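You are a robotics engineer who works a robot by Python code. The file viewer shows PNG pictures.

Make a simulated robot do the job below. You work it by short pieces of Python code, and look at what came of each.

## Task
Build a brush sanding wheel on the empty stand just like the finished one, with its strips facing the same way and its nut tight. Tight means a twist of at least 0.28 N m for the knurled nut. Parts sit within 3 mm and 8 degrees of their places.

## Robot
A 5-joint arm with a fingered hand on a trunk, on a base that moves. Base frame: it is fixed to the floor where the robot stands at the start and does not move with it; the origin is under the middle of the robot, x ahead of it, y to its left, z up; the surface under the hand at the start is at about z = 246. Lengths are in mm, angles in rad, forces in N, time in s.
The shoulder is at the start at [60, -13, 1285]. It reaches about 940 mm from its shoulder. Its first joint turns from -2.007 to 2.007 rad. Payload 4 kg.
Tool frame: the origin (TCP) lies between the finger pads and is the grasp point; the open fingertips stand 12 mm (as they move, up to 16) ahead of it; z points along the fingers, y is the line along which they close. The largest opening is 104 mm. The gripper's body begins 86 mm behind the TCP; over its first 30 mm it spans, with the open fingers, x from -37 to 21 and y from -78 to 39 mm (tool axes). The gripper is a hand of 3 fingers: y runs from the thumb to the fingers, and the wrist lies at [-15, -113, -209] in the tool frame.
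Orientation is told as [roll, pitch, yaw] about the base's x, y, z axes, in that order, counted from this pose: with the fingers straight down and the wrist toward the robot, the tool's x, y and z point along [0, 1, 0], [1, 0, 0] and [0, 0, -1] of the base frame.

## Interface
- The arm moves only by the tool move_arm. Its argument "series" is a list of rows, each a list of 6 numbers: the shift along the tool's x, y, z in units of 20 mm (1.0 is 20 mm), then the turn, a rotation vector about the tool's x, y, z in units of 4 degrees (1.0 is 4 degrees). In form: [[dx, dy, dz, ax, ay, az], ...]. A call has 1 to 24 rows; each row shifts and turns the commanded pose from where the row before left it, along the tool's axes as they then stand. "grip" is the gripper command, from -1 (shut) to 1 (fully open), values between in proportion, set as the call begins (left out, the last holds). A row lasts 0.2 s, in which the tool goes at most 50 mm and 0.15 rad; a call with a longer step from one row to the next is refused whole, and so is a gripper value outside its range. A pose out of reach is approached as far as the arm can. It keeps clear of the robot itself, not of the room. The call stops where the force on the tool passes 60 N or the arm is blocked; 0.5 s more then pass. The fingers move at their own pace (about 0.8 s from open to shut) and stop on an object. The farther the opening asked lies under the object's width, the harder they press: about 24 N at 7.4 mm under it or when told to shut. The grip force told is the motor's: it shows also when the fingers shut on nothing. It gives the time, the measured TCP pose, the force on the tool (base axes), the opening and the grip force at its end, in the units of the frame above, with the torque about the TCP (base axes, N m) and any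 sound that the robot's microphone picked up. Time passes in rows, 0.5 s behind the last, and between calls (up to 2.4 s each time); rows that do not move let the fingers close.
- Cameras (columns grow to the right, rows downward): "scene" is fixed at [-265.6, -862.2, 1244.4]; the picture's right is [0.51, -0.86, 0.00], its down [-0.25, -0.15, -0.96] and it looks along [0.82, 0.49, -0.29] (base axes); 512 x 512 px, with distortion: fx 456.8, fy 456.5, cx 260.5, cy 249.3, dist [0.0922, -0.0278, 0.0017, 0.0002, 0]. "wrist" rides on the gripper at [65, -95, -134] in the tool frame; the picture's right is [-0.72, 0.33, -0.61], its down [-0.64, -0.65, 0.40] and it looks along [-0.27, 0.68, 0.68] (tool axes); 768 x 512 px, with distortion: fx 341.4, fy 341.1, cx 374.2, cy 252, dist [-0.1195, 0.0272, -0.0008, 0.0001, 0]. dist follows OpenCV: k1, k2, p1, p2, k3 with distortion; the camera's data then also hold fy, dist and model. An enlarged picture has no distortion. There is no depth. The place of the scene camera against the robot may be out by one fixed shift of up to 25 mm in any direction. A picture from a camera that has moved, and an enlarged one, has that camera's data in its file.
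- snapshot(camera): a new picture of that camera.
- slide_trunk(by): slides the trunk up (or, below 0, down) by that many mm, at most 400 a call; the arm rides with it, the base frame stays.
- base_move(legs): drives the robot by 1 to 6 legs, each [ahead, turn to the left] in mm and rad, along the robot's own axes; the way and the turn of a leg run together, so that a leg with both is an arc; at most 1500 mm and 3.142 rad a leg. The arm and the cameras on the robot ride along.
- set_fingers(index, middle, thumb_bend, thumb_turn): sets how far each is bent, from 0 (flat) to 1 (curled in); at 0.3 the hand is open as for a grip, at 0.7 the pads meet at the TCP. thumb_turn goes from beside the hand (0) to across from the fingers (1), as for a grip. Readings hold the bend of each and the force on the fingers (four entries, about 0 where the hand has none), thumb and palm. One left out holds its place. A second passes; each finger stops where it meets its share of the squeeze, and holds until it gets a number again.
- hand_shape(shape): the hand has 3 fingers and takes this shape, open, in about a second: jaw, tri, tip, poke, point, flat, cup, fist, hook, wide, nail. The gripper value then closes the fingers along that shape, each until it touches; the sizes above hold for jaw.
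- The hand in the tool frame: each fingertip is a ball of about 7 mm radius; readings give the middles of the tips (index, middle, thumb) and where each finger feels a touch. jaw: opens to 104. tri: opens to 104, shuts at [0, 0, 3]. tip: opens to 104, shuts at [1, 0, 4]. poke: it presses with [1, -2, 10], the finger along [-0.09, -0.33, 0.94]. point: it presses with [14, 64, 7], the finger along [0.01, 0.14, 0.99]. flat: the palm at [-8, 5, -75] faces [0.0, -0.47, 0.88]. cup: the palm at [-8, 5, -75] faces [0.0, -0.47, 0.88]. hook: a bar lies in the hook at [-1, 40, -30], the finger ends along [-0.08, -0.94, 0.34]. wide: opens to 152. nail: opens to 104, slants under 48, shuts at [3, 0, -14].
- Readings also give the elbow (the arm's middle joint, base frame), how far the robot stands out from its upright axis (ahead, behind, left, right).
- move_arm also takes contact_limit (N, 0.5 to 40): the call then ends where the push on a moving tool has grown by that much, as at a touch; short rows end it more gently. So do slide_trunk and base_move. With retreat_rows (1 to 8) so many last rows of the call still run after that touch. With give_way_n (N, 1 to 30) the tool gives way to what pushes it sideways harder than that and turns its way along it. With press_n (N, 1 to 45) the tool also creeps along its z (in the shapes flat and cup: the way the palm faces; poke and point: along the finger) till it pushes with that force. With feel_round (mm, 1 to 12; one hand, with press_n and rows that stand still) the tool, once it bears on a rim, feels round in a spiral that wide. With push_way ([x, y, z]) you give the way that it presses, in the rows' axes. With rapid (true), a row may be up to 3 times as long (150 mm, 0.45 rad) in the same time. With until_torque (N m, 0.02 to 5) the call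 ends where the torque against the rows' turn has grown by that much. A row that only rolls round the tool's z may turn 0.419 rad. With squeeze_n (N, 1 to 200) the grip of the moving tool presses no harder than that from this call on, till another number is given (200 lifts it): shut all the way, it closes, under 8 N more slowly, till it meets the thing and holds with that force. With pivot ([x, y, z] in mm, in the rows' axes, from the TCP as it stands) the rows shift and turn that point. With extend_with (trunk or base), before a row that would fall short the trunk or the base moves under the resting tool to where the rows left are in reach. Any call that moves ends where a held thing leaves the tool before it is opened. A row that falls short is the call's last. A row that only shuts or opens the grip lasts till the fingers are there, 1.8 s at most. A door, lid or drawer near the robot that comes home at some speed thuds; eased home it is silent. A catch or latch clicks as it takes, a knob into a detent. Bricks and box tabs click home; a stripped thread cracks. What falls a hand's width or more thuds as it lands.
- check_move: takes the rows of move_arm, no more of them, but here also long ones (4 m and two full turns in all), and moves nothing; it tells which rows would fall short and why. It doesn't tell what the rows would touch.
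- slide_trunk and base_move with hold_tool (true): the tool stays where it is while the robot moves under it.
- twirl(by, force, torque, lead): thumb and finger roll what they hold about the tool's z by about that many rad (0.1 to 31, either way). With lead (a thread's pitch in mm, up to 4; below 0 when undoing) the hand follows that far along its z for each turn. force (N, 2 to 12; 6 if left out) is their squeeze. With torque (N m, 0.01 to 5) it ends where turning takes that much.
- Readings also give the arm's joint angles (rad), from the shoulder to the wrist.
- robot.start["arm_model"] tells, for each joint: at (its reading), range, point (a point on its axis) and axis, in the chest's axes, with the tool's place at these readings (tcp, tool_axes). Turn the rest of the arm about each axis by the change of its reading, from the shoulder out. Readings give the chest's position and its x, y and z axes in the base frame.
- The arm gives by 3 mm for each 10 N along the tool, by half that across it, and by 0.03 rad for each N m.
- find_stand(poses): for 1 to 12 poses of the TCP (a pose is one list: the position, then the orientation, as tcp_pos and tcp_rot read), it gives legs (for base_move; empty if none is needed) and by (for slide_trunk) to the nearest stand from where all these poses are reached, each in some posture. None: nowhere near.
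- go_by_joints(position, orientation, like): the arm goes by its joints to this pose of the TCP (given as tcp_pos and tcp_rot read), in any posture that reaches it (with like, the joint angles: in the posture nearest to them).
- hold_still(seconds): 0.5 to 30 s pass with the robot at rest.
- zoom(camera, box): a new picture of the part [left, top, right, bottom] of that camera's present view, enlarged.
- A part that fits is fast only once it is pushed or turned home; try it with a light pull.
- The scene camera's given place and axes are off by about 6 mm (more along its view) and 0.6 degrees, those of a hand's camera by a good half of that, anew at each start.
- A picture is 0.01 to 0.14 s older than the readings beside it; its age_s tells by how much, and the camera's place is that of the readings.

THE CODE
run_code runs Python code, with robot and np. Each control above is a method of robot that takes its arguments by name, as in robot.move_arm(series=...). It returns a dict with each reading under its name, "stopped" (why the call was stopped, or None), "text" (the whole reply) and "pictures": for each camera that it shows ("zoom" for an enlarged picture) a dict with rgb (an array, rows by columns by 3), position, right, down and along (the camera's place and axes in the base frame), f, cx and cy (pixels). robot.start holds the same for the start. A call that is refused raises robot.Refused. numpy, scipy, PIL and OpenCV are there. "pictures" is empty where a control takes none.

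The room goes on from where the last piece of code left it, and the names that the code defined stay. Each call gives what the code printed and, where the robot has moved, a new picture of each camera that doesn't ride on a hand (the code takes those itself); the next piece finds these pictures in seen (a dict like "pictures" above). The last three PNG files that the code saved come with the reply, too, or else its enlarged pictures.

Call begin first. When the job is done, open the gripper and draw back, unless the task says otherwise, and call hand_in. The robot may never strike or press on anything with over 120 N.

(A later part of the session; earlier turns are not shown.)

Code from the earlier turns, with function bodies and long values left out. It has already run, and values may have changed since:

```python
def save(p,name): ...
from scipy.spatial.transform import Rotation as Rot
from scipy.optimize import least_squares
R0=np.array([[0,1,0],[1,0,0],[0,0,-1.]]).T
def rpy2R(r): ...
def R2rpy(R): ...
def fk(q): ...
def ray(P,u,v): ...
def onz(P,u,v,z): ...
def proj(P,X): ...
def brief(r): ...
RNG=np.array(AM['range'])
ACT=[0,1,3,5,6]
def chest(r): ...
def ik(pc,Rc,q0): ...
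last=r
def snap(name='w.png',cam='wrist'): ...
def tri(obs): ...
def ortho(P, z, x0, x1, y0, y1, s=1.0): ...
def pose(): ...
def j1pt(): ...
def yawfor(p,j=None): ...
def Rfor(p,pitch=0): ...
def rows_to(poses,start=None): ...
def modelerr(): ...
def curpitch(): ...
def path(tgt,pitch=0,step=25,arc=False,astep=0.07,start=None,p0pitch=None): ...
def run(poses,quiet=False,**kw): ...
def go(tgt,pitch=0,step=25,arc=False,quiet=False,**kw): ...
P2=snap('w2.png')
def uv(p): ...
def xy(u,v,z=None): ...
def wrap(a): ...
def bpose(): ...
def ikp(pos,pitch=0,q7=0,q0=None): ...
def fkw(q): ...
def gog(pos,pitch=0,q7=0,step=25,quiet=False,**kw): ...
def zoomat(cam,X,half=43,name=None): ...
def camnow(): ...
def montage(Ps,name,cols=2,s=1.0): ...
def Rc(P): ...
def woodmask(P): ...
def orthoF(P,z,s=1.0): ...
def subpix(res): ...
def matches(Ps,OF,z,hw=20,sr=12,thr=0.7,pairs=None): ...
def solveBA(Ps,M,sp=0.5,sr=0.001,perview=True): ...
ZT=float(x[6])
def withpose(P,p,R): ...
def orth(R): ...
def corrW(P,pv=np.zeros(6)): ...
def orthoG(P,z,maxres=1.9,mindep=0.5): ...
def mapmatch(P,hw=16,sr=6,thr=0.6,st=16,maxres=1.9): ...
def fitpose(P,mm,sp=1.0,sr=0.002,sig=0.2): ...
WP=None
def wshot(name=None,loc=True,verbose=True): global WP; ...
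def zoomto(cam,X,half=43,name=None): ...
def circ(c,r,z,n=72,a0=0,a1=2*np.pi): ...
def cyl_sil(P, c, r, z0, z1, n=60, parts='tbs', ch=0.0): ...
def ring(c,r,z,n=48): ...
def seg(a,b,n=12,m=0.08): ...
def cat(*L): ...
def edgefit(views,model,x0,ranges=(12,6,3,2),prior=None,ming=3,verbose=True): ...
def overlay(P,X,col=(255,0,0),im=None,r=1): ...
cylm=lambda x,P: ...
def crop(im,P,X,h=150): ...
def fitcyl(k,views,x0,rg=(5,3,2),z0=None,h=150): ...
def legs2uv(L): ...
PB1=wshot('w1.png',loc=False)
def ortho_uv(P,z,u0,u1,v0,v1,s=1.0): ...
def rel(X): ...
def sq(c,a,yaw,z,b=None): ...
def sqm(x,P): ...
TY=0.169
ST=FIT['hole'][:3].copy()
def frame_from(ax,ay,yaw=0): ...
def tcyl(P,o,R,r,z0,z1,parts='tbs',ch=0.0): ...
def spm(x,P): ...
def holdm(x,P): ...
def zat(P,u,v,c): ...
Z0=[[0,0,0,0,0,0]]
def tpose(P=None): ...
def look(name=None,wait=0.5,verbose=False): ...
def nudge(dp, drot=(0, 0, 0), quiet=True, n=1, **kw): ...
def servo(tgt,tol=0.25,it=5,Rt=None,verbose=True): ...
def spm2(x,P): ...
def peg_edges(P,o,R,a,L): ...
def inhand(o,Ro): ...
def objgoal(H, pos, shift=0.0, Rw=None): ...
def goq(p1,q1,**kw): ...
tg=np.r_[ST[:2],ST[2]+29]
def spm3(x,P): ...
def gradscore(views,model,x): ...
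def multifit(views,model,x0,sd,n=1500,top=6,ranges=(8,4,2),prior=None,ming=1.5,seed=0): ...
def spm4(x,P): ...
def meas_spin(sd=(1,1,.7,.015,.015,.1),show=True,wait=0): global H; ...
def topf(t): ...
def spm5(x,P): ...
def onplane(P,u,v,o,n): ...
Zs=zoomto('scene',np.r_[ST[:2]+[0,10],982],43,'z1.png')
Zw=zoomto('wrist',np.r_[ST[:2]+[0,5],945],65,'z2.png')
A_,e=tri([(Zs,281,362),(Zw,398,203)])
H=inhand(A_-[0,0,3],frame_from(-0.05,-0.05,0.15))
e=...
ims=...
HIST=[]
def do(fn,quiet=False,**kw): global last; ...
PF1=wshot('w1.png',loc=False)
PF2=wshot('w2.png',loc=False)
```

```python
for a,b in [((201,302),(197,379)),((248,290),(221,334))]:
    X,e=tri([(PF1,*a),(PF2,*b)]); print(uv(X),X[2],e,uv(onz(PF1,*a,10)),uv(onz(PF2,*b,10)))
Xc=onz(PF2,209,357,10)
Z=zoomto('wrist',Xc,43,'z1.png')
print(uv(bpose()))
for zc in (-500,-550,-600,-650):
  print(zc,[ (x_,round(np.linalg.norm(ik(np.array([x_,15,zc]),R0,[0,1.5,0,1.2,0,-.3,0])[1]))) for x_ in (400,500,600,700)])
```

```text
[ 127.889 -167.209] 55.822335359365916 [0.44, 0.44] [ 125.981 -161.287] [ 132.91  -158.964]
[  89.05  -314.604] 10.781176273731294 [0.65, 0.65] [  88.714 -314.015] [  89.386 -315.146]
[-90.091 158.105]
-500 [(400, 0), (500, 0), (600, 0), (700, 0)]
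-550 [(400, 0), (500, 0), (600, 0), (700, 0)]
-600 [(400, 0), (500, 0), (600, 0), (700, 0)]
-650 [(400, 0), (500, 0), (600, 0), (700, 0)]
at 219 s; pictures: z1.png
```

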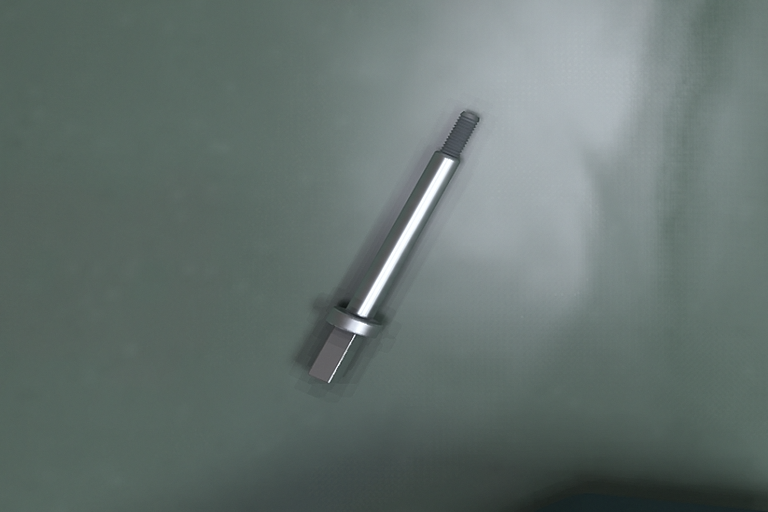

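```python
P2c=corrW(P2)
print('leg',uv(onz(P2c,237,366,0)),uv(onz(PF1,366,437,0)),uv(onz(PB1,320,462,0)))
for z in (750,800,850): print(z,'top edge',uv(onz(P2c,352,398,z)),uv(onz(P2c,372,42,z)),uv(onz(P2c,535,396,z)),uv(onz(PF2,617,64,z)))
print(tri([(P2c,372,42),(PF2,617,64)]))
# flipped wrist over the floor
for zc in (-500,-560,-620):
  for x_ in (420,480,540):
    q,e=ik(np.array([x_,-15,zc]),Rot.from_euler('z',np.pi).as_matrix()@R0,[0,1.5,0,1.0,0,1.2,2.9]); print(zc,x_,q[ACT],round(np.linalg.norm(e),1),np.array(fk(q)[2])[[3,5]].round().tolist())
```

```text
leg [-621.396 -413.911] [-645.165 -425.979] [-656.107 -429.167]
750 top edge [-656.777 -343.617] [ -653.398 -1242.581] [-1198.166  -351.27 ] [ -813.096 -1256.841]
800 top edge [-627.671 -344.752] [ -624.61  -1159.089] [-1118.094  -351.684] [ -733.486 -1172.544]
850 top edge [-598.564 -345.886] [ -595.821 -1075.597] [-1038.022  -352.098] [ -653.876 -1088.247]
(array([ -392.073, -1076.543,   901.636]), [3.03, 3.03])
-500 420 [0.037 1.34  1.524 0.922 3.002] 24.0 [[399.0, -13.0, 41.0], [532.0, -18.0, -289.0]]
-500 480 [0.03  1.427 1.255 1.104 3.002] 24.6 [[401.0, -10.0, 12.0], [592.0, -16.0, -290.0]]
-500 540 [0.025 1.573 0.886 1.328 3.002] 25.1 [[399.0, -9.0, -38.0], [652.0, -15.0, -290.0]]
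-560 420 [0.037 1.514 1.357 0.916 3.002] 24.0 [[401.0, -13.0, -18.0], [532.0, -18.0, -349.0]]
-560 480 [0.03  1.61  1.06  1.116 3.002] 24.6 [[398.0, -10.0, -51.0], [592.0, -16.0, -350.0]]
-560 540 [0.025 1.817 0.562 1.407 3.002] 25.1 [[380.0, -8.0, -119.0], [652.0, -15.0, -350.0]]
-620 420 [0.037 1.703 1.138 0.944 3.002] 24.0 [[391.0, -12.0, -82.0], [532.0, -18.0, -409.0]]
-620 480 [0.03  1.834 0.769 1.183 3.002] 24.6 [[378.0, -10.0, -124.0], [592.0, -16.0, -410.0]]
-620 540 [0.026 2.069 0.215 1.449 3.002] 28.8 [[340.0, -7.0, -195.0], [633.0, -15.0, -399.0]]
at 219 s; pictures: none, as the robot has not moved
```

```python
r=gog(xy(-60,-330,1130),0.1,0,quiet=True)
def drive_to(u_,v_,hd,back=False,**kw):
    b=bpose(); d=xy(u_,v_)-b[:2]; h=np.arctan2(d[1],d[0])+(np.pi if back else 0); L=np.linalg.norm(d)
    if abs(wrap(h-b[2]))>0.004: do('base_move',quiet=True,legs=[[0,float(wrap(h-b[2]))]],**kw)
    b=bpose(); d=xy(u_,v_)-b[:2]; L=d@[np.cos(b[2]),np.sin(b[2])]
    do('base_move',quiet=True,legs=[[float(L),0]],**kw)
    if hd is not None:
        b=bpose(); do('base_move',quiet=True,legs=[[0,float(wrap(hd+TY-b[2]))]],**kw)
    print('base uv',uv(bpose()),'hd',wrap(bpose()[2]-TY),'j1',uv(j1pt()))
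drive_to(-375,-120,0.45,back=True)
r=gog(xy(40,-215,1060),0.1,0)
r=do('slide_trunk',by=-300)
PF3=wshot('w1.png',loc=False)
```

```text
EXTRA base_move {'stops so far': 1, 'stopped in leg 1': "the robot was blocked (the scanner: something stands in an arm's way); the commanded pose is now the measured one"}
STOP base_move stopped in leg 1: the robot was blocked (the scanner: something stands in an arm's way); the commanded pose is now the measured one
EXTRA base_move {'stops so far': 1}
EXTRA base_move {'stops so far': 1}
base uv [-425.713  -25.256] hd 0.45500000000000007 j1 [-372.012   -0.012]
EXTRA move_arm {'stops so far': 1}
t 240.3 stop None pos [74.4, -203.6, 1059.3] rot [0.002, 0.105, -0.346] F [-0.5, 0.7, -0.4] M [-0.02, 0.05, 0.0] w 103.1 gf 0.0 q [0.969, 0.78, 0.0, 2.157, 0.0, -0.339, -0.002] base [-415.4, -96.5, 0.624]
EXTRA slide_trunk {'stops so far': 1}
t 244.4 stop None pos [75.6, -204.2, 761.4] rot [0.0, 0.105, -0.346] F [0.4, 0.2, 0.1] M [-0.02, -0.01, 0.0] w 103.1 gf 0.1 q [0.969, 0.785, 0.0, 2.155, 0.0, -0.34, -0.002] base [-415.4, -96.5, 0.624]
at 244 s; pictures: scene, w1.png
```

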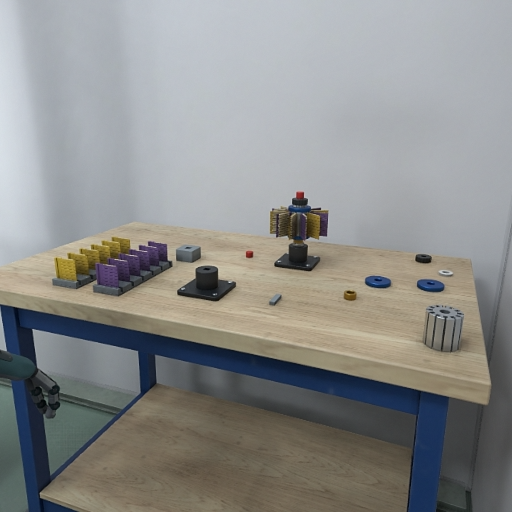

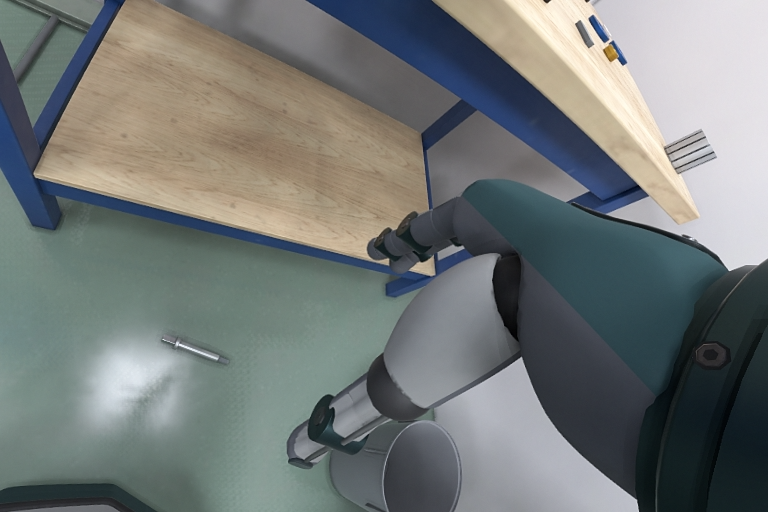

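```python
print([t for f,t in HIST if 'scanner' in t][0])
_do=do
class Halt(Exception): pass
def do(fn,quiet=False,ok=False,**kw):
    global last
    r=getattr(robot,fn)(**kw)
    if 'tcp_pos' in r: last=r
    HIST.append((fn,r['text']))
    known={'stopped','time_s','tcp_pos','tcp_rot','contact_force','mean force','moment','gripper_width','gripper_force','shape','bend','finger forces','fingertips','touch','joint angles','elbow','trunk travel left (down, up)','robot x, y, heading','stands out','chest position','chest axes','pictures','text',"joints allow a turn about the tool's z of",'stops so far'}
    ex={k:v for k,v in r.items() if k not in known}
    if ex: print('EXTRA',fn,ex)
    if not quiet: brief(r)
    if r.get('stopped') and not ok:
        print('STOP',fn,r['stopped']); raise Halt(r['stopped'])
    return r
r=do('slide_trunk',by=-300,contact_limit=15)
r=do('slide_trunk',by=-150,contact_limit=15)
r=gog(xy(95,-290,170),0.15,0); do('hold_still',quiet=True,seconds=0.5)
PF3=wshot('w1.png',loc=False)
Xc=xy(110,-237,11)
ZF3=zoomto('wrist',Xc,90,'z1.png')
```

```text
time_s: 232.7
tcp_pos: [239.1, 473.2, 1131.4]
tcp_rot: [0.003, 0.1, 0.724]
contact_force: [-0.5, 0.3, 0.8]
moment: [-0.02, 0.0, -0.04]
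gripper_width: 103.1
gripper_force: 0.0
shape: tri
bend: [0.32, 0.3, 0.3, 0.97]
finger forces: [0.0, 0.0, 0.0, 0.1, 0.1, 0.0]
fingertips: [[8.9, 54.9, 4.0], [-9.4, 58.7, 3.2], [-0.8, -58.5, 1.8]]
joint angles: [-0.063, 0.522, 0.0, 2.337, 0.0, -0.265, 0.007]
elbow: [79.4, 312.0, 1682.2]
trunk travel left (down, up): [-918.0, 72.0]
robot x, y, heading: [-117.7, 140.0, 0.664]
stands out: [567.0, 286.0, 326.0, 326.0]
chest position: [-116.8, 140.0, 1405.5]
chest axes: [[0.7856, 0.6188, 0.0], [-0.6188, 0.7856, -0.0001], [0.0, 0.0001, 1.0]]
stops so far: 1
stopped in leg 1: the robot was blocked (the scanner: something stands in an arm's way); the commanded pose is now the measured one
t 263.6 stop None pos [74.8, -205.3, 459.7] rot [0.0, 0.103, -0.346] F [0.5, -0.1, -0.6] M [-0.01, 0.0, 0.02] w 103.1 gf 0.0 q [0.969, 0.787, 0.0, 2.155, 0.0, -0.342, -0.002] base [-415.4, -96.5, 0.624]
t 273.5 stop None pos [75.1, -205.1, 309.7] rot [0.0, 0.103, -0.346] F [0.2, -0.3, -0.3] M [0.03, -0.01, 0.01] w 103.1 gf 0.0 q [0.97, 0.787, 0.0, 2.155, 0.0, -0.344, -0.003] base [-415.4, -96.5, 0.624]
t 275.5 stop None pos [142.5, -269.5, 171.0] rot [-0.003, 0.152, -0.412] F [-0.2, -1.0, 0.1] M [0.0, 0.01, -0.03] w 103.1 gf 0.0 q [1.04, 1.262, 0.0, 1.593, 0.0, -0.208, -0.003] base [-415.4, -96.5, 0.624]
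at 276 s; pictures: scene, w1.png, z1.png
```

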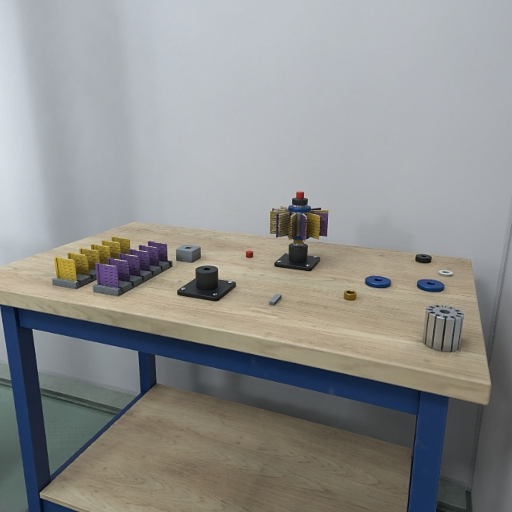

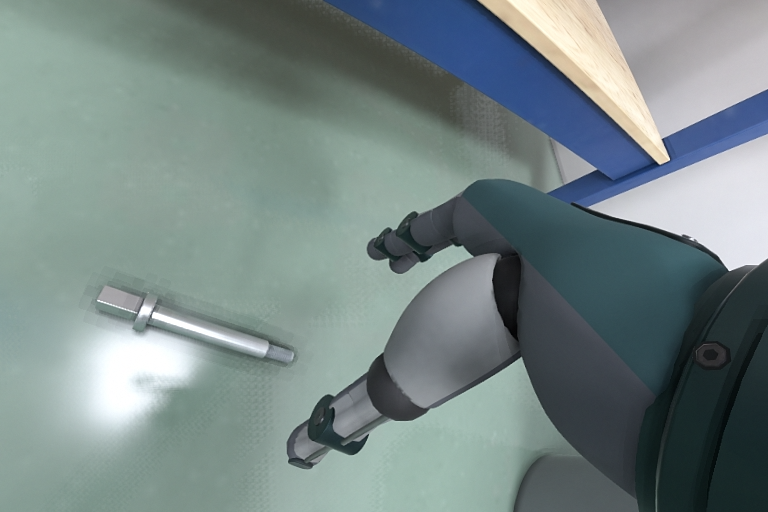

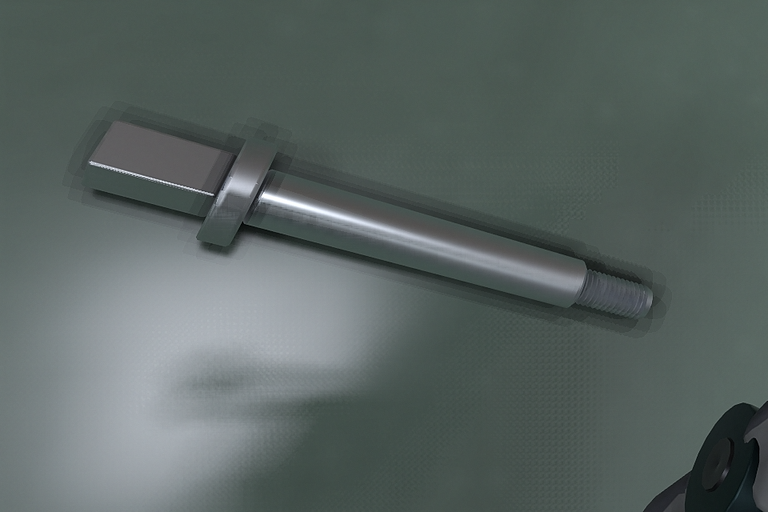

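```python
def lieframe(hd,tilt,roll):
    z=np.array([np.cos(hd)*np.cos(tilt),np.sin(hd)*np.cos(tilt),np.sin(tilt)]); y=np.array([-np.sin(hd),np.cos(hd),0]); x_=np.cross(y,z)
    return np.stack([x_,y,z],1)@Rot.from_euler('z',roll).as_matrix()
def pegvis(P,o,R):
    d=R.T@(P['position']-o); N=[np.array([0,1,0]),np.array([-1,0,0]),np.array([0,-1,0]),np.array([1,0,0])]
    v=[(n@d)>6.7 for n in N]; return [i for i in range(4) if v[i] or v[i-1]]
def peglines(o,R,idx,a=13.45):
    C=[np.array([i*a/2,k*a/2,0]) for i,k in((1,1),(-1,1),(-1,-1),(1,-1))]
    return cat(*[seg(o+R@(C[i]+[0,0,-28]),o+R@(C[i]+[0,0,-6])) for i in idx])
r=gog(xy(130,-330,150),0.25,0.25); do('hold_still',quiet=True,seconds=0.5)
PF4=wshot(None,loc=False); ZF4=zoomto('wrist',Xc,90,'z2.png')
A_=onz(ZF3,238,193,15); B_=onz(ZF3,650,300,6); d=B_-A_; hd=np.arctan2(d[1],d[0]); print(uv(A_),uv(B_),np.linalg.norm(d),hd)
def liem(x,P):
    o=x[:3];R=lieframe(x[3],x[4],x[5])
    L=[tcyl(P,o,R,7.95,10,55,'s'),tcyl(P,o,R,7.95,55,102,'s'),tcyl(P,o,R,14.75,0,6,'s'),tcyl(P,o,R,5.7,108,130,'s'),peglines(o,R,P['idx'])]
    d=R.T@(P['position']-o); a=np.arctan2(d[1],d[0]); t=np.linspace(a-1.2,a+1.2,20)
    for z,r_ in((0,14.75),(6,14.75),(104,7.6)): L.append((np.stack([r_*np.cos(t),r_*np.sin(t),0*t+z],1)@R.T+o,np.stack([-np.sin(t),np.cos(t),0*t],1)@R.T))
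    return cat(*L)
res=[]
for roll in np.arange(-0.75,0.8,0.15):
    x0=np.r_[A_-3*d/np.linalg.norm(d),hd,-0.066,roll]
    for Z in (ZF3,ZF4): Z['idx']=pegvis(Z,x0[:3],lieframe(*x0[3:]))
    x=edgefit([ZF3,ZF4],liem,x0,ranges=(8,4,2),ming=1.5,prior=[9,9,1,9,.005,9],verbose=False)
    sc=gradscore([ZF3,ZF4],lambda x,P:peglines(x[:3],lieframe(*x[3:]),P['idx']),x); res.append((sc,x)); print(round(roll,2),x,round(sc,2))
xl=max(res,key=lambda t:t[0])[1]
for Z in (ZF3,ZF4): Z['idx']=pegvis(Z,xl[:3],lieframe(*xl[3:]))
montage([overlay(Z,liem(xl,Z)[0]) for Z in (ZF3,ZF4)],'m.png')
```

```text
t 277.4 stop None pos [184.1, -304.2, 148.1] rot [0.1, 0.258, -0.664] F [0.1, 0.4, -0.2] M [-0.01, 0.0, 0.01] w 103.1 gf 0.1 q [1.077, 1.408, 0.0, 1.251, 0.0, 0.086, 0.253] base [-415.4, -96.5, 0.624]
[ 122.243 -192.716] [  90.989 -319.14 ] 130.54133637827542 -1.644152819712684
-0.75 [ 153.282 -166.258   18.929   -1.661   -0.06    -0.311] 13.97
-0.6 [ 153.285 -166.278   18.981   -1.661   -0.061   -0.315] 13.96
-0.45 [ 153.28  -166.266   18.926   -1.661   -0.06    -0.311] 13.97
-0.3 [ 153.282 -166.27    18.925   -1.661   -0.06    -0.311] 13.97
-0.15 [ 153.279 -166.271   18.928   -1.661   -0.06    -0.311] 13.97
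0.0 [ 153.304 -166.258   18.843   -1.661   -0.059   -0.306] 13.4
0.15 [ 153.318 -166.254   19.209   -1.662   -0.063    0.197] 3.49
0.3 [ 153.311 -166.268   19.164   -1.661   -0.063    0.199] 3.51
0.45 [ 152.764 -166.749   22.744   -1.656   -0.104    0.559] 8.9
0.6 [ 152.752 -166.794   22.806   -1.656   -0.106    0.555] 8.99
0.75 [ 153.282 -166.257   18.928   -1.661   -0.06     1.26 ] 13.97
at 278 s; pictures: scene, z2.png, m.png
```

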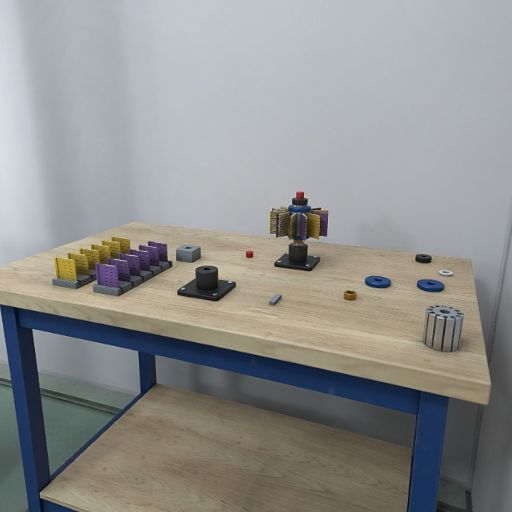

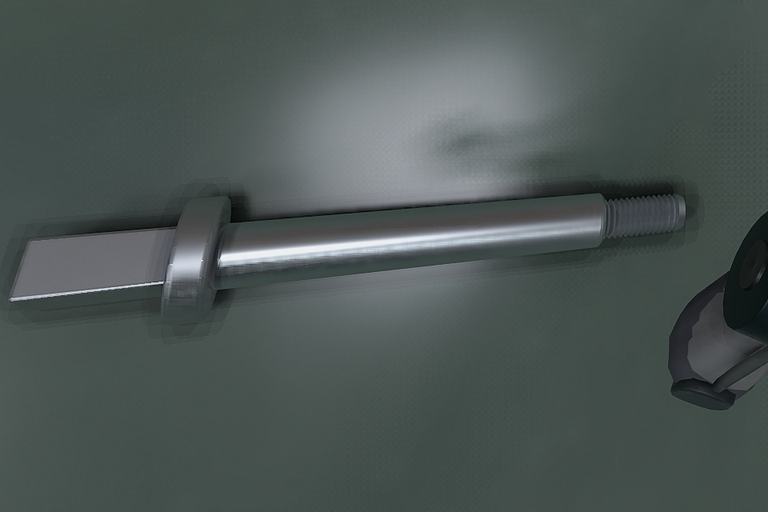

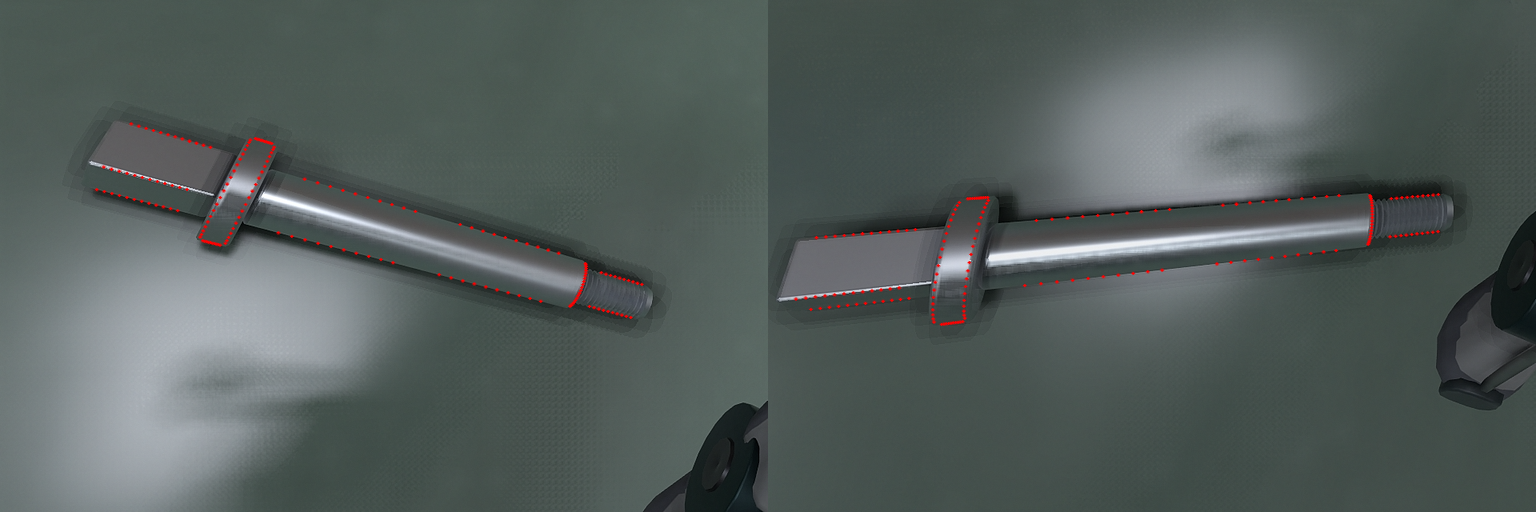

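```python
def solve_pose(pos,Rt,c,hd,q0):
    A=Rot.from_euler('z',hd).as_matrix(); return ik(A.T@(pos-c),A.T@Rt,q0)
def plan_place(Hh,cuv,hdrel,cz,pos,q0):
    c=xy(*cuv,cz);A=Rot.from_euler('z',hdrel+TY).as_matrix()
    def f(x):
        q=np.zeros(7);q[ACT]=x; p,R,_=fk(q); p=c+A@p;R=A@R
        return np.r_[p+R@Hh[0]-pos,200*((R@Hh[1])[:,2]-[0,0,1])]
    s=least_squares(f,np.array(q0)[ACT],bounds=(RNG[ACT,0]+[0,0,.2,0,0],RNG[ACT,1])); q=np.zeros(7);q[ACT]=s.x
    p,R,pts=fk(q); Ro=A@R@Hh[1]; return (np.arctan2(Ro[1,0],Ro[0,0])-TY+np.pi/4)%(np.pi/2)-np.pi/4,q[ACT],round(np.linalg.norm(s.fun),1),uv(c+A@pts[5]),round((c+A@pts[5])[2]-ZT)
Rs=lieframe(*xl[3:]); os_=xl[:3]-[0,0,3]
GZ=60
gp=os_+Rs[:,2]*GZ
xa=Rs[:,2]; za=np.array([0,0,-1.]); za=za-xa*(za@xa); za/=np.linalg.norm(za); Rg=np.stack([xa,np.cross(za,xa),za],1)
Hh=(Rg.T@(os_-gp),Rg.T@Rs); print(gp,Hh)
for v_ in (150,50,-50,-150,-250,-300):
    print(v_,plan_place(Hh,(-95,v_),-np.pi/2,1350,np.r_[ST[:2],ST[2]+29],[-1.2,1.3,0,2.0,0,-1.7,1.57]))
```

```text
[ 147.883 -225.914   12.319] (array([-60.,  -0.,   0.]), array([[-0.   ,  0.   ,  1.   ],
       [ 0.306, -0.952,  0.   ],
       [ 0.952,  0.306, -0.   ]]))
150 (np.float64(-0.407824143349544), array([-0.828,  1.569,  1.339, -1.338,  1.571]), np.float64(0.0), array([ 242.09 , -219.499]), 124)
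50 (np.float64(-0.290970486231098), array([-0.945,  1.524,  1.56 , -1.513,  1.571]), np.float64(0.0), array([ 227.91 , -243.414]), 124)
-50 (np.float64(-0.1516127328895136), array([-1.084,  1.51 ,  1.71 , -1.649,  1.571]), np.float64(0.0), array([ 214.785, -273.855]), 124)
-150 (np.float64(0.010045633111147256), array([-1.246,  1.513,  1.802, -1.744,  1.571]), np.float64(0.0), array([ 205.029, -311.041]), 124)
-250 (np.float64(0.1891914249992428), array([-1.425,  1.517,  1.846, -1.792,  1.571]), np.float64(0.0), array([ 201.363, -353.474]), 124)
-300 (np.float64(0.28236256573948215), array([-1.518,  1.518,  1.85 , -1.796,  1.571]), np.float64(0.0), array([ 202.47, -375.62]), 124)
at 278 s; pictures: none, as the robot has not moved
```

```python
for q7 in (2.98,-2.98):
    def f(x):
        q=np.array([0,x[0],0,x[1],0,x[2],q7]); p,R,_=fk(q)
        return [np.hypot(p[0]-60,p[1])-450,p[2]+560,200*R[2,1]]
    s=least_squares(f,[1.6,1.1,1.1]); q=np.array([0,s.x[0],0,s.x[1],0,s.x[2],q7]); p,R,_=fk(q)
    a=wrap(xl[3]-np.arctan2(R[1,0],R[0,0])); Ra=Rot.from_euler('z',a).as_matrix()
    j_=gp-Ra@(p-[60,0,0])
    print(q7,q,'x-axis z',R[2,0],'arm dir',a-TY,'J1',uv(j_),j_[2])
print(uv(bpose()),uv(j1pt()),last['chest position'])
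```

```text
2.98 [0.    1.693 0.    0.849 0.    1.251 2.98 ] x-axis z -0.09784017742845301 arm dir -0.387871331627752 J1 [-305.227  -68.89 ] 572.3188790606004
-2.98 [ 0.     1.716  0.     0.807  0.     1.271 -2.98 ] x-axis z 0.09742578809920326 arm dir -0.13017399642426805 J1 [-335.28  -168.833] 572.3188790605999
[-425.713  -25.256] [-372.237    2.27 ] [-416.1, -95.3, 656.1]
at 278 s; pictures: none, as the robot has not moved
```

```python
r=gog(xy(20,-220,260),0.1,0,quiet=True)
do('base_move',quiet=True,legs=[[90,0],[0,1.05]])
n_=np.array([np.sin(.388),np.cos(.388)]); b=bpose(); hrel=b[2]-TY
want=np.array([-305.2,-68.9])@n_-60*np.array([np.cos(.455),np.sin(.455)])@n_
d_=(want-uv(b)@n_)/(np.array([np.cos(hrel),np.sin(hrel)])@n_); print(d_)
do('base_move',quiet=True,legs=[[float(d_),0]])
do('base_move',quiet=True,legs=[[0,float(.455+TY-bpose()[2])]])
print(uv(bpose()),uv(j1pt()),(uv(j1pt())-[-305.2,-68.9])@n_)
do('slide_trunk',by=-80)
q,e=ikp(np.r_[gp[:2],200],0.645,0); print(q,e)
r=gog(np.r_[gp[:2],200],0.645,0)
r=gog(np.r_[gp[:2],200],0.645,2.98,step=8) if False else None
print(last['chest position'])
```

```text
-111.01460766320922
[-351.095  -94.493] [-297.152  -70.488] 1.5749367441375572
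t 289.6 stop None pos [143.2, -275.5, 180.6] rot [0.004, 0.098, -0.393] F [0.7, 1.0, 0.4] M [-0.01, -0.04, 0.0] w 103.1 gf 0.0 q [1.002, 0.927, 0.0, 2.136, 0.0, -0.469, 0.005] base [-330.2, -152.2, 0.616]
[0.891 0.948 0.    1.773 0.    0.42  0.   ] 0.0
t 291.6 stop None pos [144.7, -226.0, 199.7] rot [0.0, 0.649, -0.276] F [0.1, -0.8, -0.7] M [-0.05, 0.04, 0.03] w 103.1 gf 0.2 q [0.892, 0.949, 0.0, 1.775, 0.0, 0.419, 0.0] base [-330.2, -152.2, 0.616]
[-329.9, -154.2, 576.3]
at 292 s; pictures: scene
```

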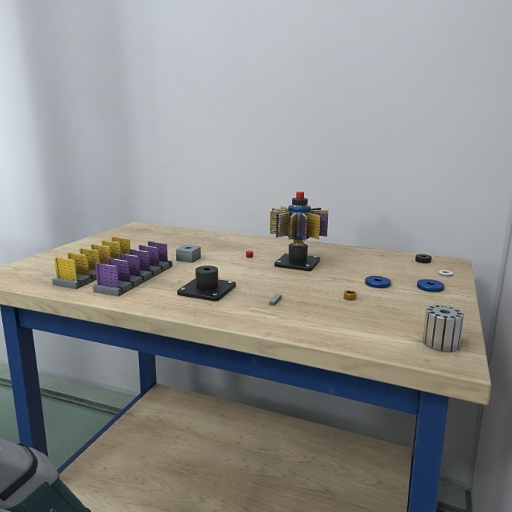

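```python
do('hand_shape',quiet=True,shape='jaw')
r=gog(np.r_[gp[:2],200],0.645,2.98,grip=-0.1)
r=gog(np.r_[gp[:2],130],1.297,2.98)
do('hold_still',quiet=True,seconds=0.5)
PF5=wshot('w1.png',loc=False); ZF5=zoomto('wrist',os_+Rs[:,2]*45,110,None)
print(pose()[1].T,Rg.T)
ZF5['idx']=pegvis(ZF5,xl[:3],Rs)
x=edgefit([ZF3,ZF4,ZF5],liem,xl,ranges=(16,8,4,2),ming=1.5,prior=[9,9,9,9,.005,9])
x1=edgefit([ZF5],liem,x,ranges=(8,4,2),ming=1.5,prior=[9,9,9,9,.005,9])
montage([overlay(Z,liem(x,Z)[0]) for Z in (ZF3,ZF4,ZF5)]+[overlay(ZF5,liem(x1,ZF5)[0])],'m.png')
```

```text
t 301.8 stop None pos [148.4, -225.5, 200.0] rot [0.002, 0.651, 3.088] F [-0.3, -0.1, -0.5] M [-0.01, -0.01, -0.01] w 46.9 gf 0.0 q [0.838, 0.86, 0.0, 2.033, 0.0, 0.243, 2.974] base [-330.2, -152.2, 0.616]
t 304.3 stop None pos [149.4, -226.8, 129.9] rot [-0.098, -0.005, 3.048] F [0.0, 0.5, -0.9] M [0.0, 0.02, 0.0] w 46.9 gf 0.1 q [0.838, 1.332, 0.0, 1.255, 0.0, 1.211, 2.981] base [-330.2, -152.2, 0.616]
[[-0.093 -0.991 -0.098]
 [-0.996  0.093  0.003]
 [ 0.006  0.098 -0.995]] [[-0.09  -0.994 -0.06 ]
 [-0.996  0.09   0.   ]
 [ 0.005  0.06  -0.998]]
fit [ 153.324 -167.113   17.621   -1.658   -0.078   -0.31 ] n 446 med px 0.52
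fit [ 154.445 -167.042   18.114   -1.665   -0.078   -0.326] n 143 med px 0.26
at 305 s; pictures: scene, w1.png, m.png
```

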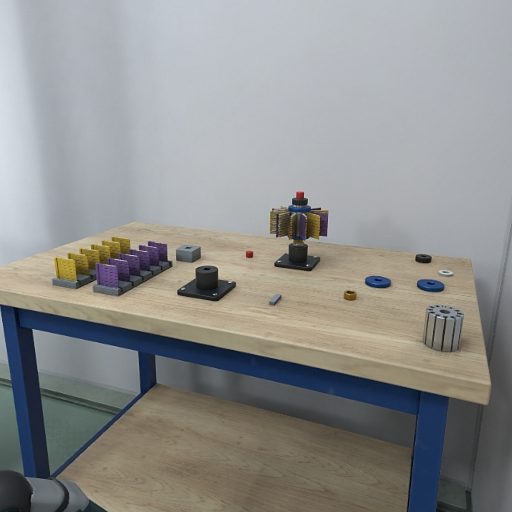

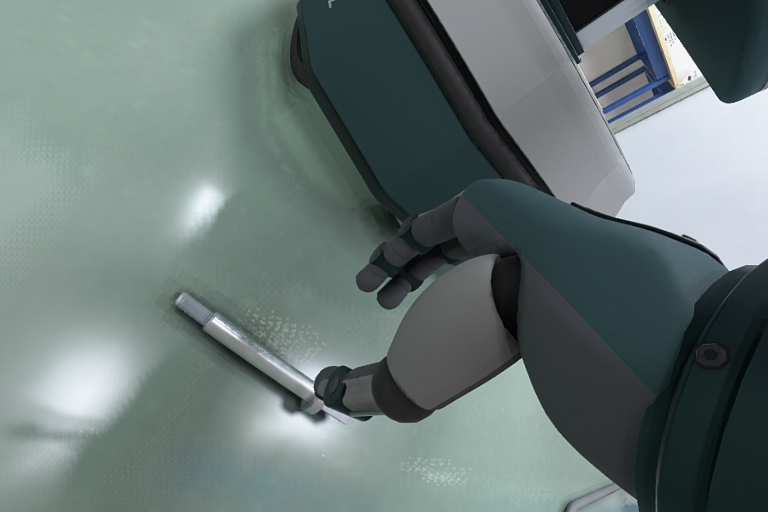

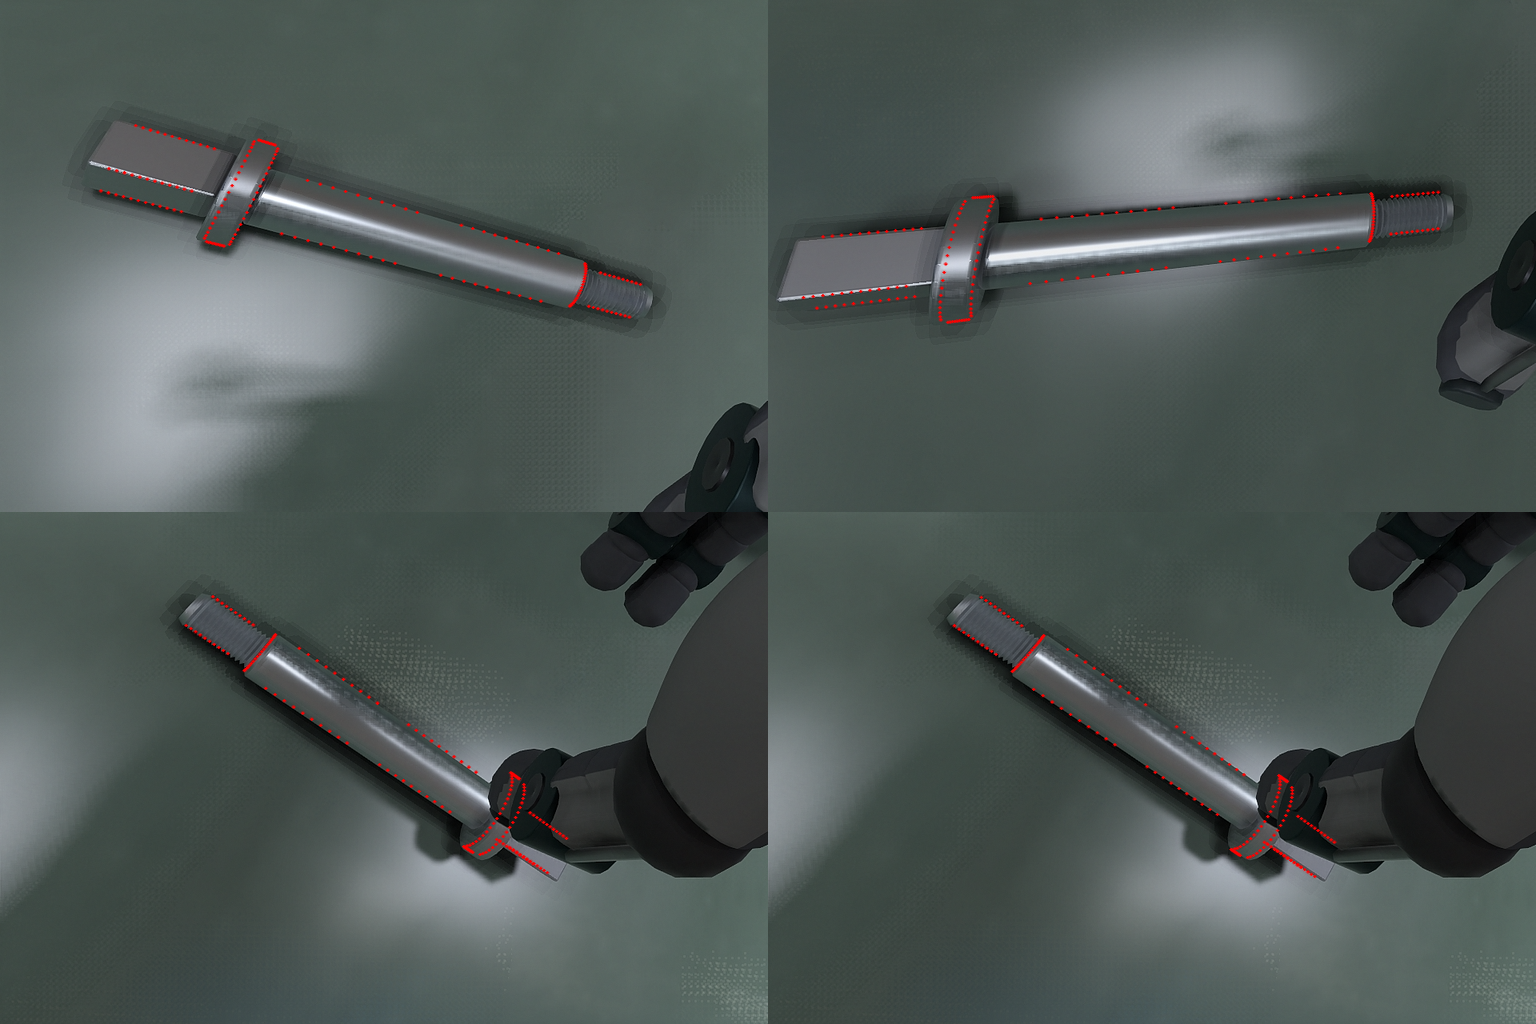

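```python
gp=np.array([153.8,-166.8,15])+Rs[:,2]*55
r=gog(np.r_[gp[:2],35],1.297,2.98,grip=-0.25,step=15)
do('hold_still',quiet=True,seconds=0.5)
PF6=wshot('w1.png',loc=False); ZF6=zoomto('wrist',os_+Rs[:,2]*70,130,None); ZF6['idx']=[1]
def liem2(x,P):
    o=x[:3];R=lieframe(x[3],x[4],x[5])
    L=[tcyl(P,o,R,7.95,70,102,'s'),tcyl(P,o,R,7.95,60,100,'s'),tcyl(P,o,R,5.7,108,130,'s')]
    d=R.T@(P['position']-o); a=np.arctan2(d[1],d[0]); t=np.linspace(a-1.2,a+1.2,20)
    for z,r_ in((104,7.6),): L.append((np.stack([r_*np.cos(t),r_*np.sin(t),0*t+z],1)@R.T+o,np.stack([-np.sin(t),np.cos(t),0*t],1)@R.T))
    return cat(*L)
x2=edgefit([ZF5,ZF6],liem2,x1,ranges=(12,8,4,2),ming=1.5,prior=[9,9,9,.01,.005,9])
g2=x2[:3]+lieframe(*x2[3:])[:,2]*55; print(g2,gp,pose()[1].T@(g2-pose()[0]))
save({'rgb':overlay(ZF6,liem2(x2,ZF6)[0])},'m.png')
```

```text
t 306.6 stop None pos [148.3, -220.6, 35.4] rot [-0.098, -0.001, 3.058] F [0.2, -0.3, 0.3] M [0.03, -0.01, 0.01] w 39.4 gf 0.1 q [0.826, 1.604, 0.0, 0.988, 0.0, 1.201, 2.979] base [-330.2, -152.2, 0.616]
fit [ 155.677 -167.785   21.771   -1.665   -0.079   -0.326] n 160 med px 0.34
[ 150.538 -222.374   17.455] [ 148.853 -221.477   11.694] [ 3.248 -2.252 17.815]
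at 307 s; pictures: scene, w1.png, m.png
```

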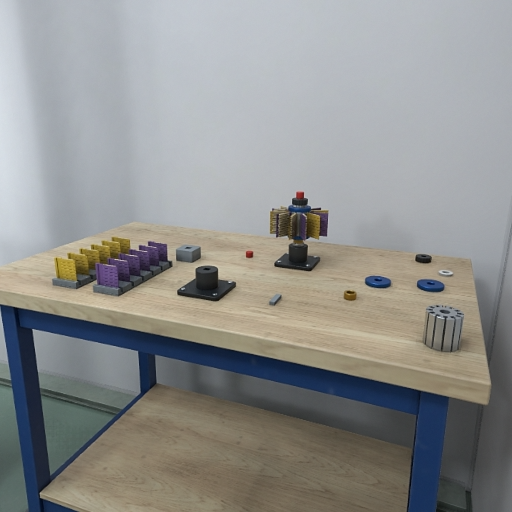

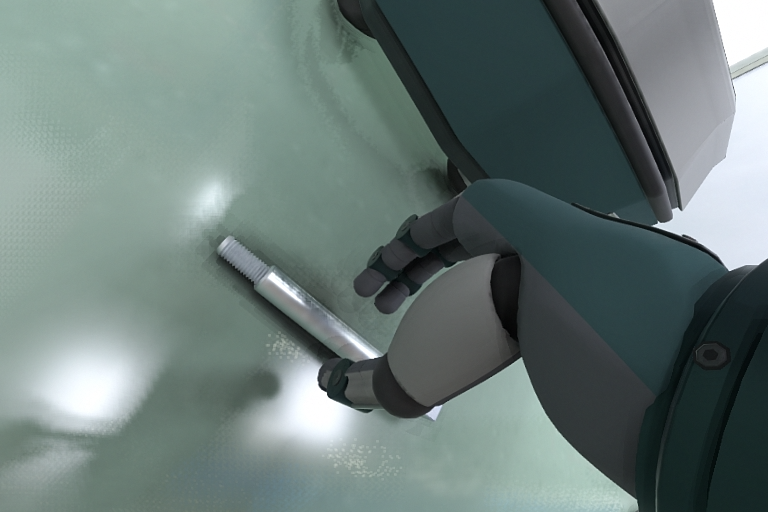

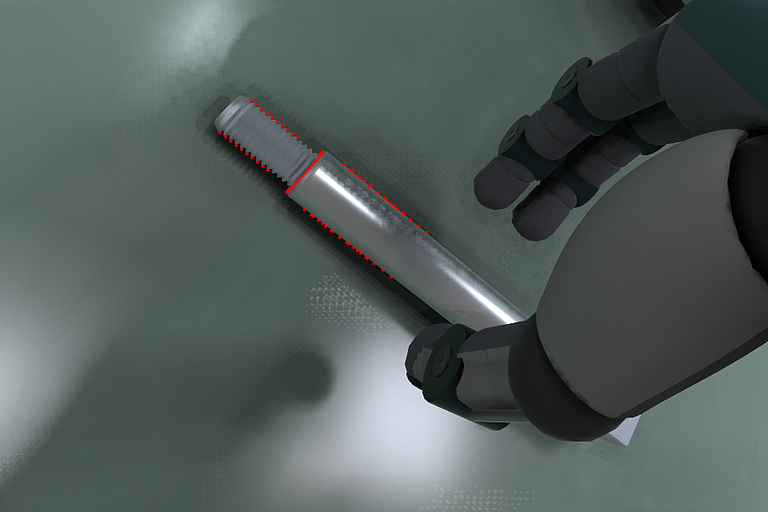

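```python
r=nudge([0.8,-0.8,-27],n=14,quiet=False,contact_limit=3,ok=True); print(r['stopped'],r['finger forces'],r.get('touch'))
r=nudge([0,0,1.0],quiet=False)
r=do('move_arm',series=Z0*6,grip=-1,squeeze_n=15); print(r['fingertips'],r['finger forces'],r.get('touch'))
r=do('hold_still',seconds=1); print(r['fingertips'],r['finger forces'],r.get('touch'))
wshot('w1.png',loc=False);
```

```text
EXTRA move_arm {'stopped in row 14': "the force on the tool changed by as much as was asked; the commanded pose now lies on the row's line, as far along as the tool got"}
t 310.4 stop stopped in row 14: the force on the tool changed by as much as was asked; the commanded pose now lies on the row's line, as far along as the tool got pos [151.0, -221.8, 12.9] rot [-0.098, 0.001, 3.058] F [0.6, 0.5, 0.3] M [0.0, 0.07, 0.0] w 39.8 gf 0.1 q [0.826, 1.686, 0.0, 0.883, 0.0, 1.223, 2.979] base [-330.2, -152.2, 0.616]
stopped in row 14: the force on the tool changed by as much as was asked; the commanded pose now lies on the row's line, as far along as the tool got [1.2, 0.0, 0.0, 0.0, 0.1, 0.0] [[9.6, 28.2, 11.6], None, None]
t 310.9 stop None pos [150.8, -221.8, 14.1] rot [-0.098, 0.001, 3.058] F [0.2, -0.5, 0.3] M [-0.02, -0.02, 0.01] w 39.8 gf 0.0 q [0.826, 1.682, 0.0, 0.888, 0.0, 1.22, 2.979] base [-330.2, -152.2, 0.616]
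t 313.7 stop None pos [150.7, -221.8, 13.7] rot [-0.098, 0.001, 3.058] F [-0.6, 0.4, 0.3] M [-0.01, -0.03, 0.0] w 15.5 gf 15.5 q [0.826, 1.682, 0.0, 0.888, 0.0, 1.22, 2.979] base [-330.2, -152.2, 0.616]
[[6.8, 13.0, 3.2], [-11.6, 14.2, 2.8], [0.2, -12.2, 2.3]] [8.0, 4.1, 0.1, 0.0, 12.2, 0.0] [[7.2, 9.2, 3.0], [-11.4, 8.6, 3.6], [1.6, -7.3, 2.0]]
t 314.7 stop None pos [150.7, -221.7, 13.7] rot [-0.098, 0.001, 3.058] F [1.0, 0.4, 0.0] M [-0.02, -0.01, 0.03] w 15.5 gf 15.0 q [0.826, 1.682, 0.0, 0.888, 0.0, 1.22, 2.979] base [-330.2, -152.2, 0.616]
[[6.8, 13.0, 3.2], [-11.6, 14.2, 2.8], [0.2, -12.2, 2.3]] [8.0, 4.1, 0.0, 0.0, 12.3, 0.1] [[7.3, 9.0, 2.6], [-10.9, 9.2, 3.3], [0.6, -5.8, 2.8]]
at 315 s; pictures: scene, w1.png
```

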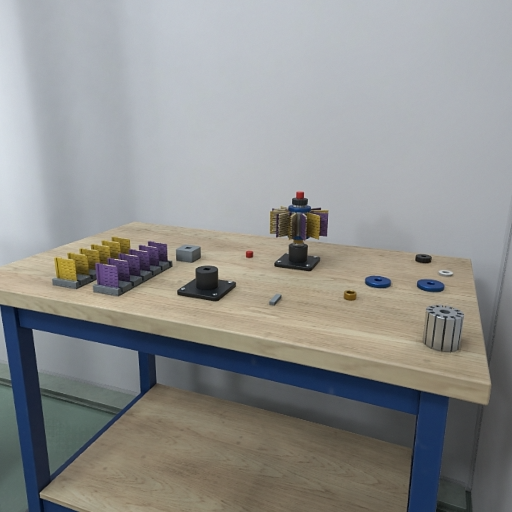

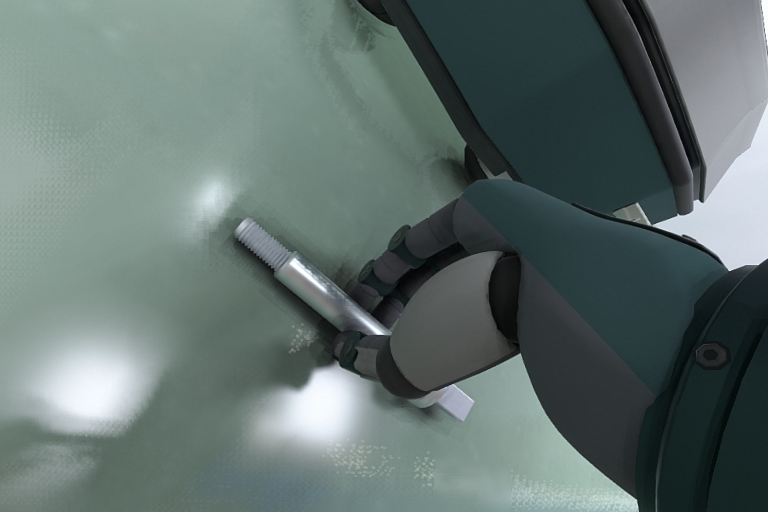

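```python
def fing(): print('   ',last['gripper_width'],last['fingertips'],last['finger forces'],last.get('touch'),last.get('mean force'))
r=nudge([0,0,20],n=8,quiet=False); fing()
ims=[]
def wz(box): return robot.zoom(camera='wrist',box=box)['pictures']['zoom']
for i in range(3):
    do('hold_still',quiet=True,seconds=3); fing(); ims.append(wz([220,200,500,440]))
montage([ims[0],ims[2]],'m.png')
a=np.asarray(ims[0]['rgb']).astype(np.float32).mean(2);b=np.asarray(ims[2]['rgb']).astype(np.float32).mean(2); print(np.abs(a-b).mean(),np.abs(a-b).max())
```

```text
t 316.8 stop None pos [150.0, -220.3, 32.9] rot [-0.098, 0.003, 3.06] F [-0.6, 0.0, -2.2] M [-0.03, 0.0, 0.0] w 15.0 gf 14.8 q [0.826, 1.613, 0.0, 0.976, 0.0, 1.203, 2.981] base [-330.2, -152.2, 0.616]
    15.0 [[6.8, 13.0, 3.2], [-11.6, 14.2, 2.8], [0.2, -12.2, 2.3]] [7.9, 3.0, 0.0, 0.0, 10.7, 0.0] [[6.8, 8.4, 2.7], [-10.2, 8.6, 4.4], [1.5, -7.3, 3.7]] None
    14.4 [[5.2, 15.0, 3.2], [-10.9, 12.8, 2.4], [0.6, -11.9, 2.0]] [7.4, 3.6, 0.0, 0.1, 10.5, 0.0] [[5.5, 8.4, 3.0], [-10.5, 7.0, 3.8], [-0.3, -7.7, 2.9]] [-0.05, -0.14, -2.34]
    14.4 [[5.2, 15.0, 3.2], [-10.9, 12.8, 2.4], [0.6, -11.9, 2.0]] [7.4, 3.7, 0.0, 0.1, 10.7, 0.1] [[4.8, 9.4, 3.4], [-9.4, 7.7, 3.9], [0.0, -7.9, 2.4]] [0.09, -0.07, -2.24]
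    14.4 [[5.2, 12.7, 3.3], [-10.9, 12.8, 2.4], [0.6, -11.9, 2.0]] [7.1, 4.0, 0.0, 0.1, 10.6, 0.1] [[5.4, 9.7, 2.7], [-11.7, 7.9, 4.1], [-0.6, -6.7, 3.2]] [0.13, 0.04, -2.23]
10.064847 207.0
at 326 s; pictures: scene, m.png
```

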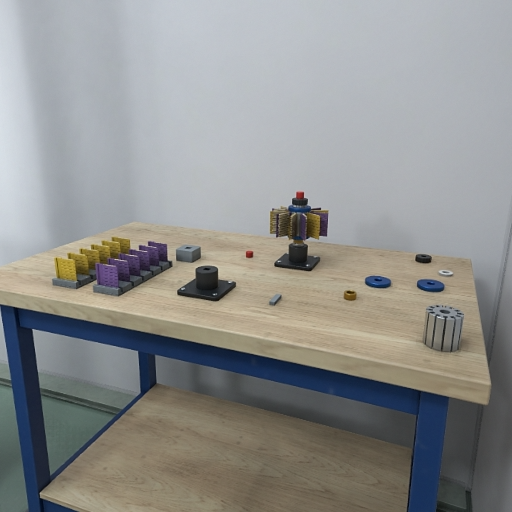

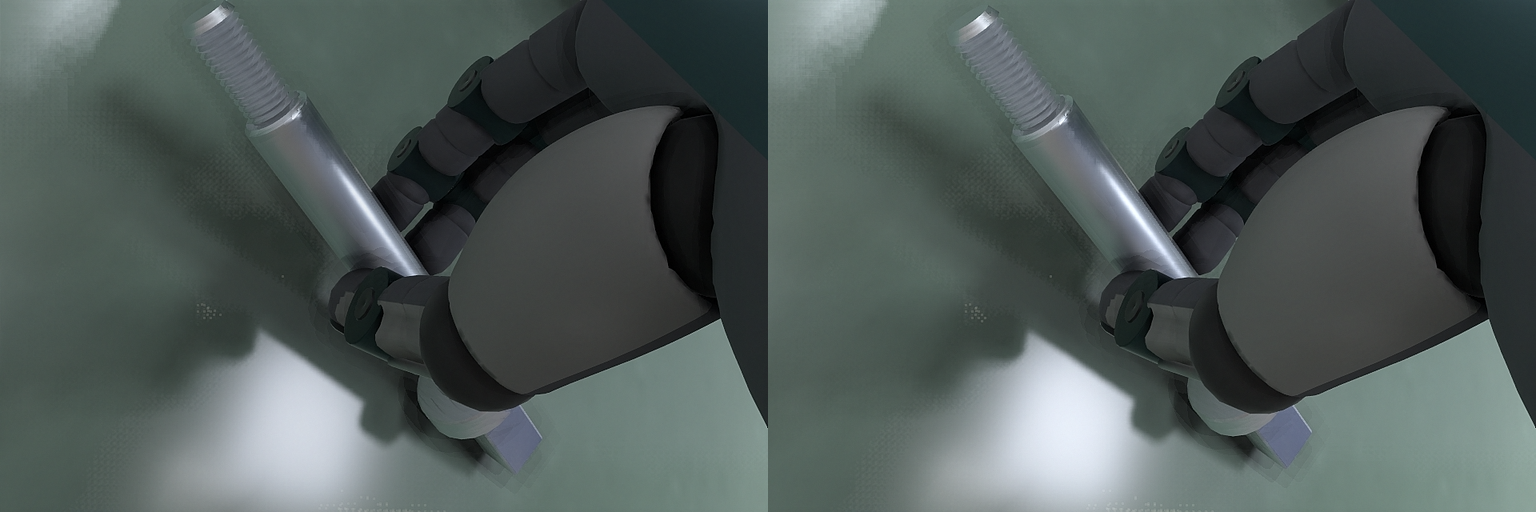

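```python
r=nudge([0.5,-1,-18],n=12,quiet=False,contact_limit=8,ok=True); fing()
r=do('move_arm',series=Z0*4,grip=-0.3,squeeze_n=200)
r=nudge([0,0,25],n=3)
do('hand_shape',quiet=True,shape='tri')
r=gog(np.r_[gp[:2]+[0,25],110],1.297,2.98,grip=-0.25)
do('hold_still',quiet=True,seconds=1)
PF6=wshot('w1.png',loc=False); ZF6=zoomto('wrist',os_+Rs[:,2]*45,120,'z1.png')
```

```text
t 328.6 stop None pos [150.0, -222.1, 15.9] rot [-0.102, 0.003, 3.058] F [0.3, 0.4, 1.6] M [0.05, 0.01, 0.01] w 14.4 gf 15.0 q [0.831, 1.672, 0.0, 0.902, 0.0, 1.216, 2.974] base [-330.2, -152.2, 0.616]
    14.4 [[5.2, 12.7, 3.3], [-10.9, 12.8, 2.4], [-0.6, -12.5, 1.8]] [6.6, 4.9, 0.0, 0.0, 11.3, 0.0] [[4.6, 7.7, 4.7], [-11.3, 8.1, 3.6], [-0.7, -7.5, 2.7]] None
t 330.4 stop None pos [150.0, -221.7, 15.4] rot [-0.101, 0.003, 3.058] F [0.1, 0.8, -0.1] M [-0.01, 0.01, 0.0] w 36.1 gf 0.1 q [0.829, 1.672, 0.0, 0.902, 0.0, 1.216, 2.978] base [-330.2, -152.2, 0.616]
t 333.7 stop None pos [150.2, -195.6, 108.5] rot [-0.099, 0.002, 3.114] F [0.4, -0.4, 0.0] M [0.0, 0.0, 0.02] w 42.3 gf 2.6 q [0.77, 1.377, 0.0, 1.239, 0.0, 1.178, 2.981] base [-330.2, -152.2, 0.616]
at 335 s; pictures: scene, w1.png, z1.png
```

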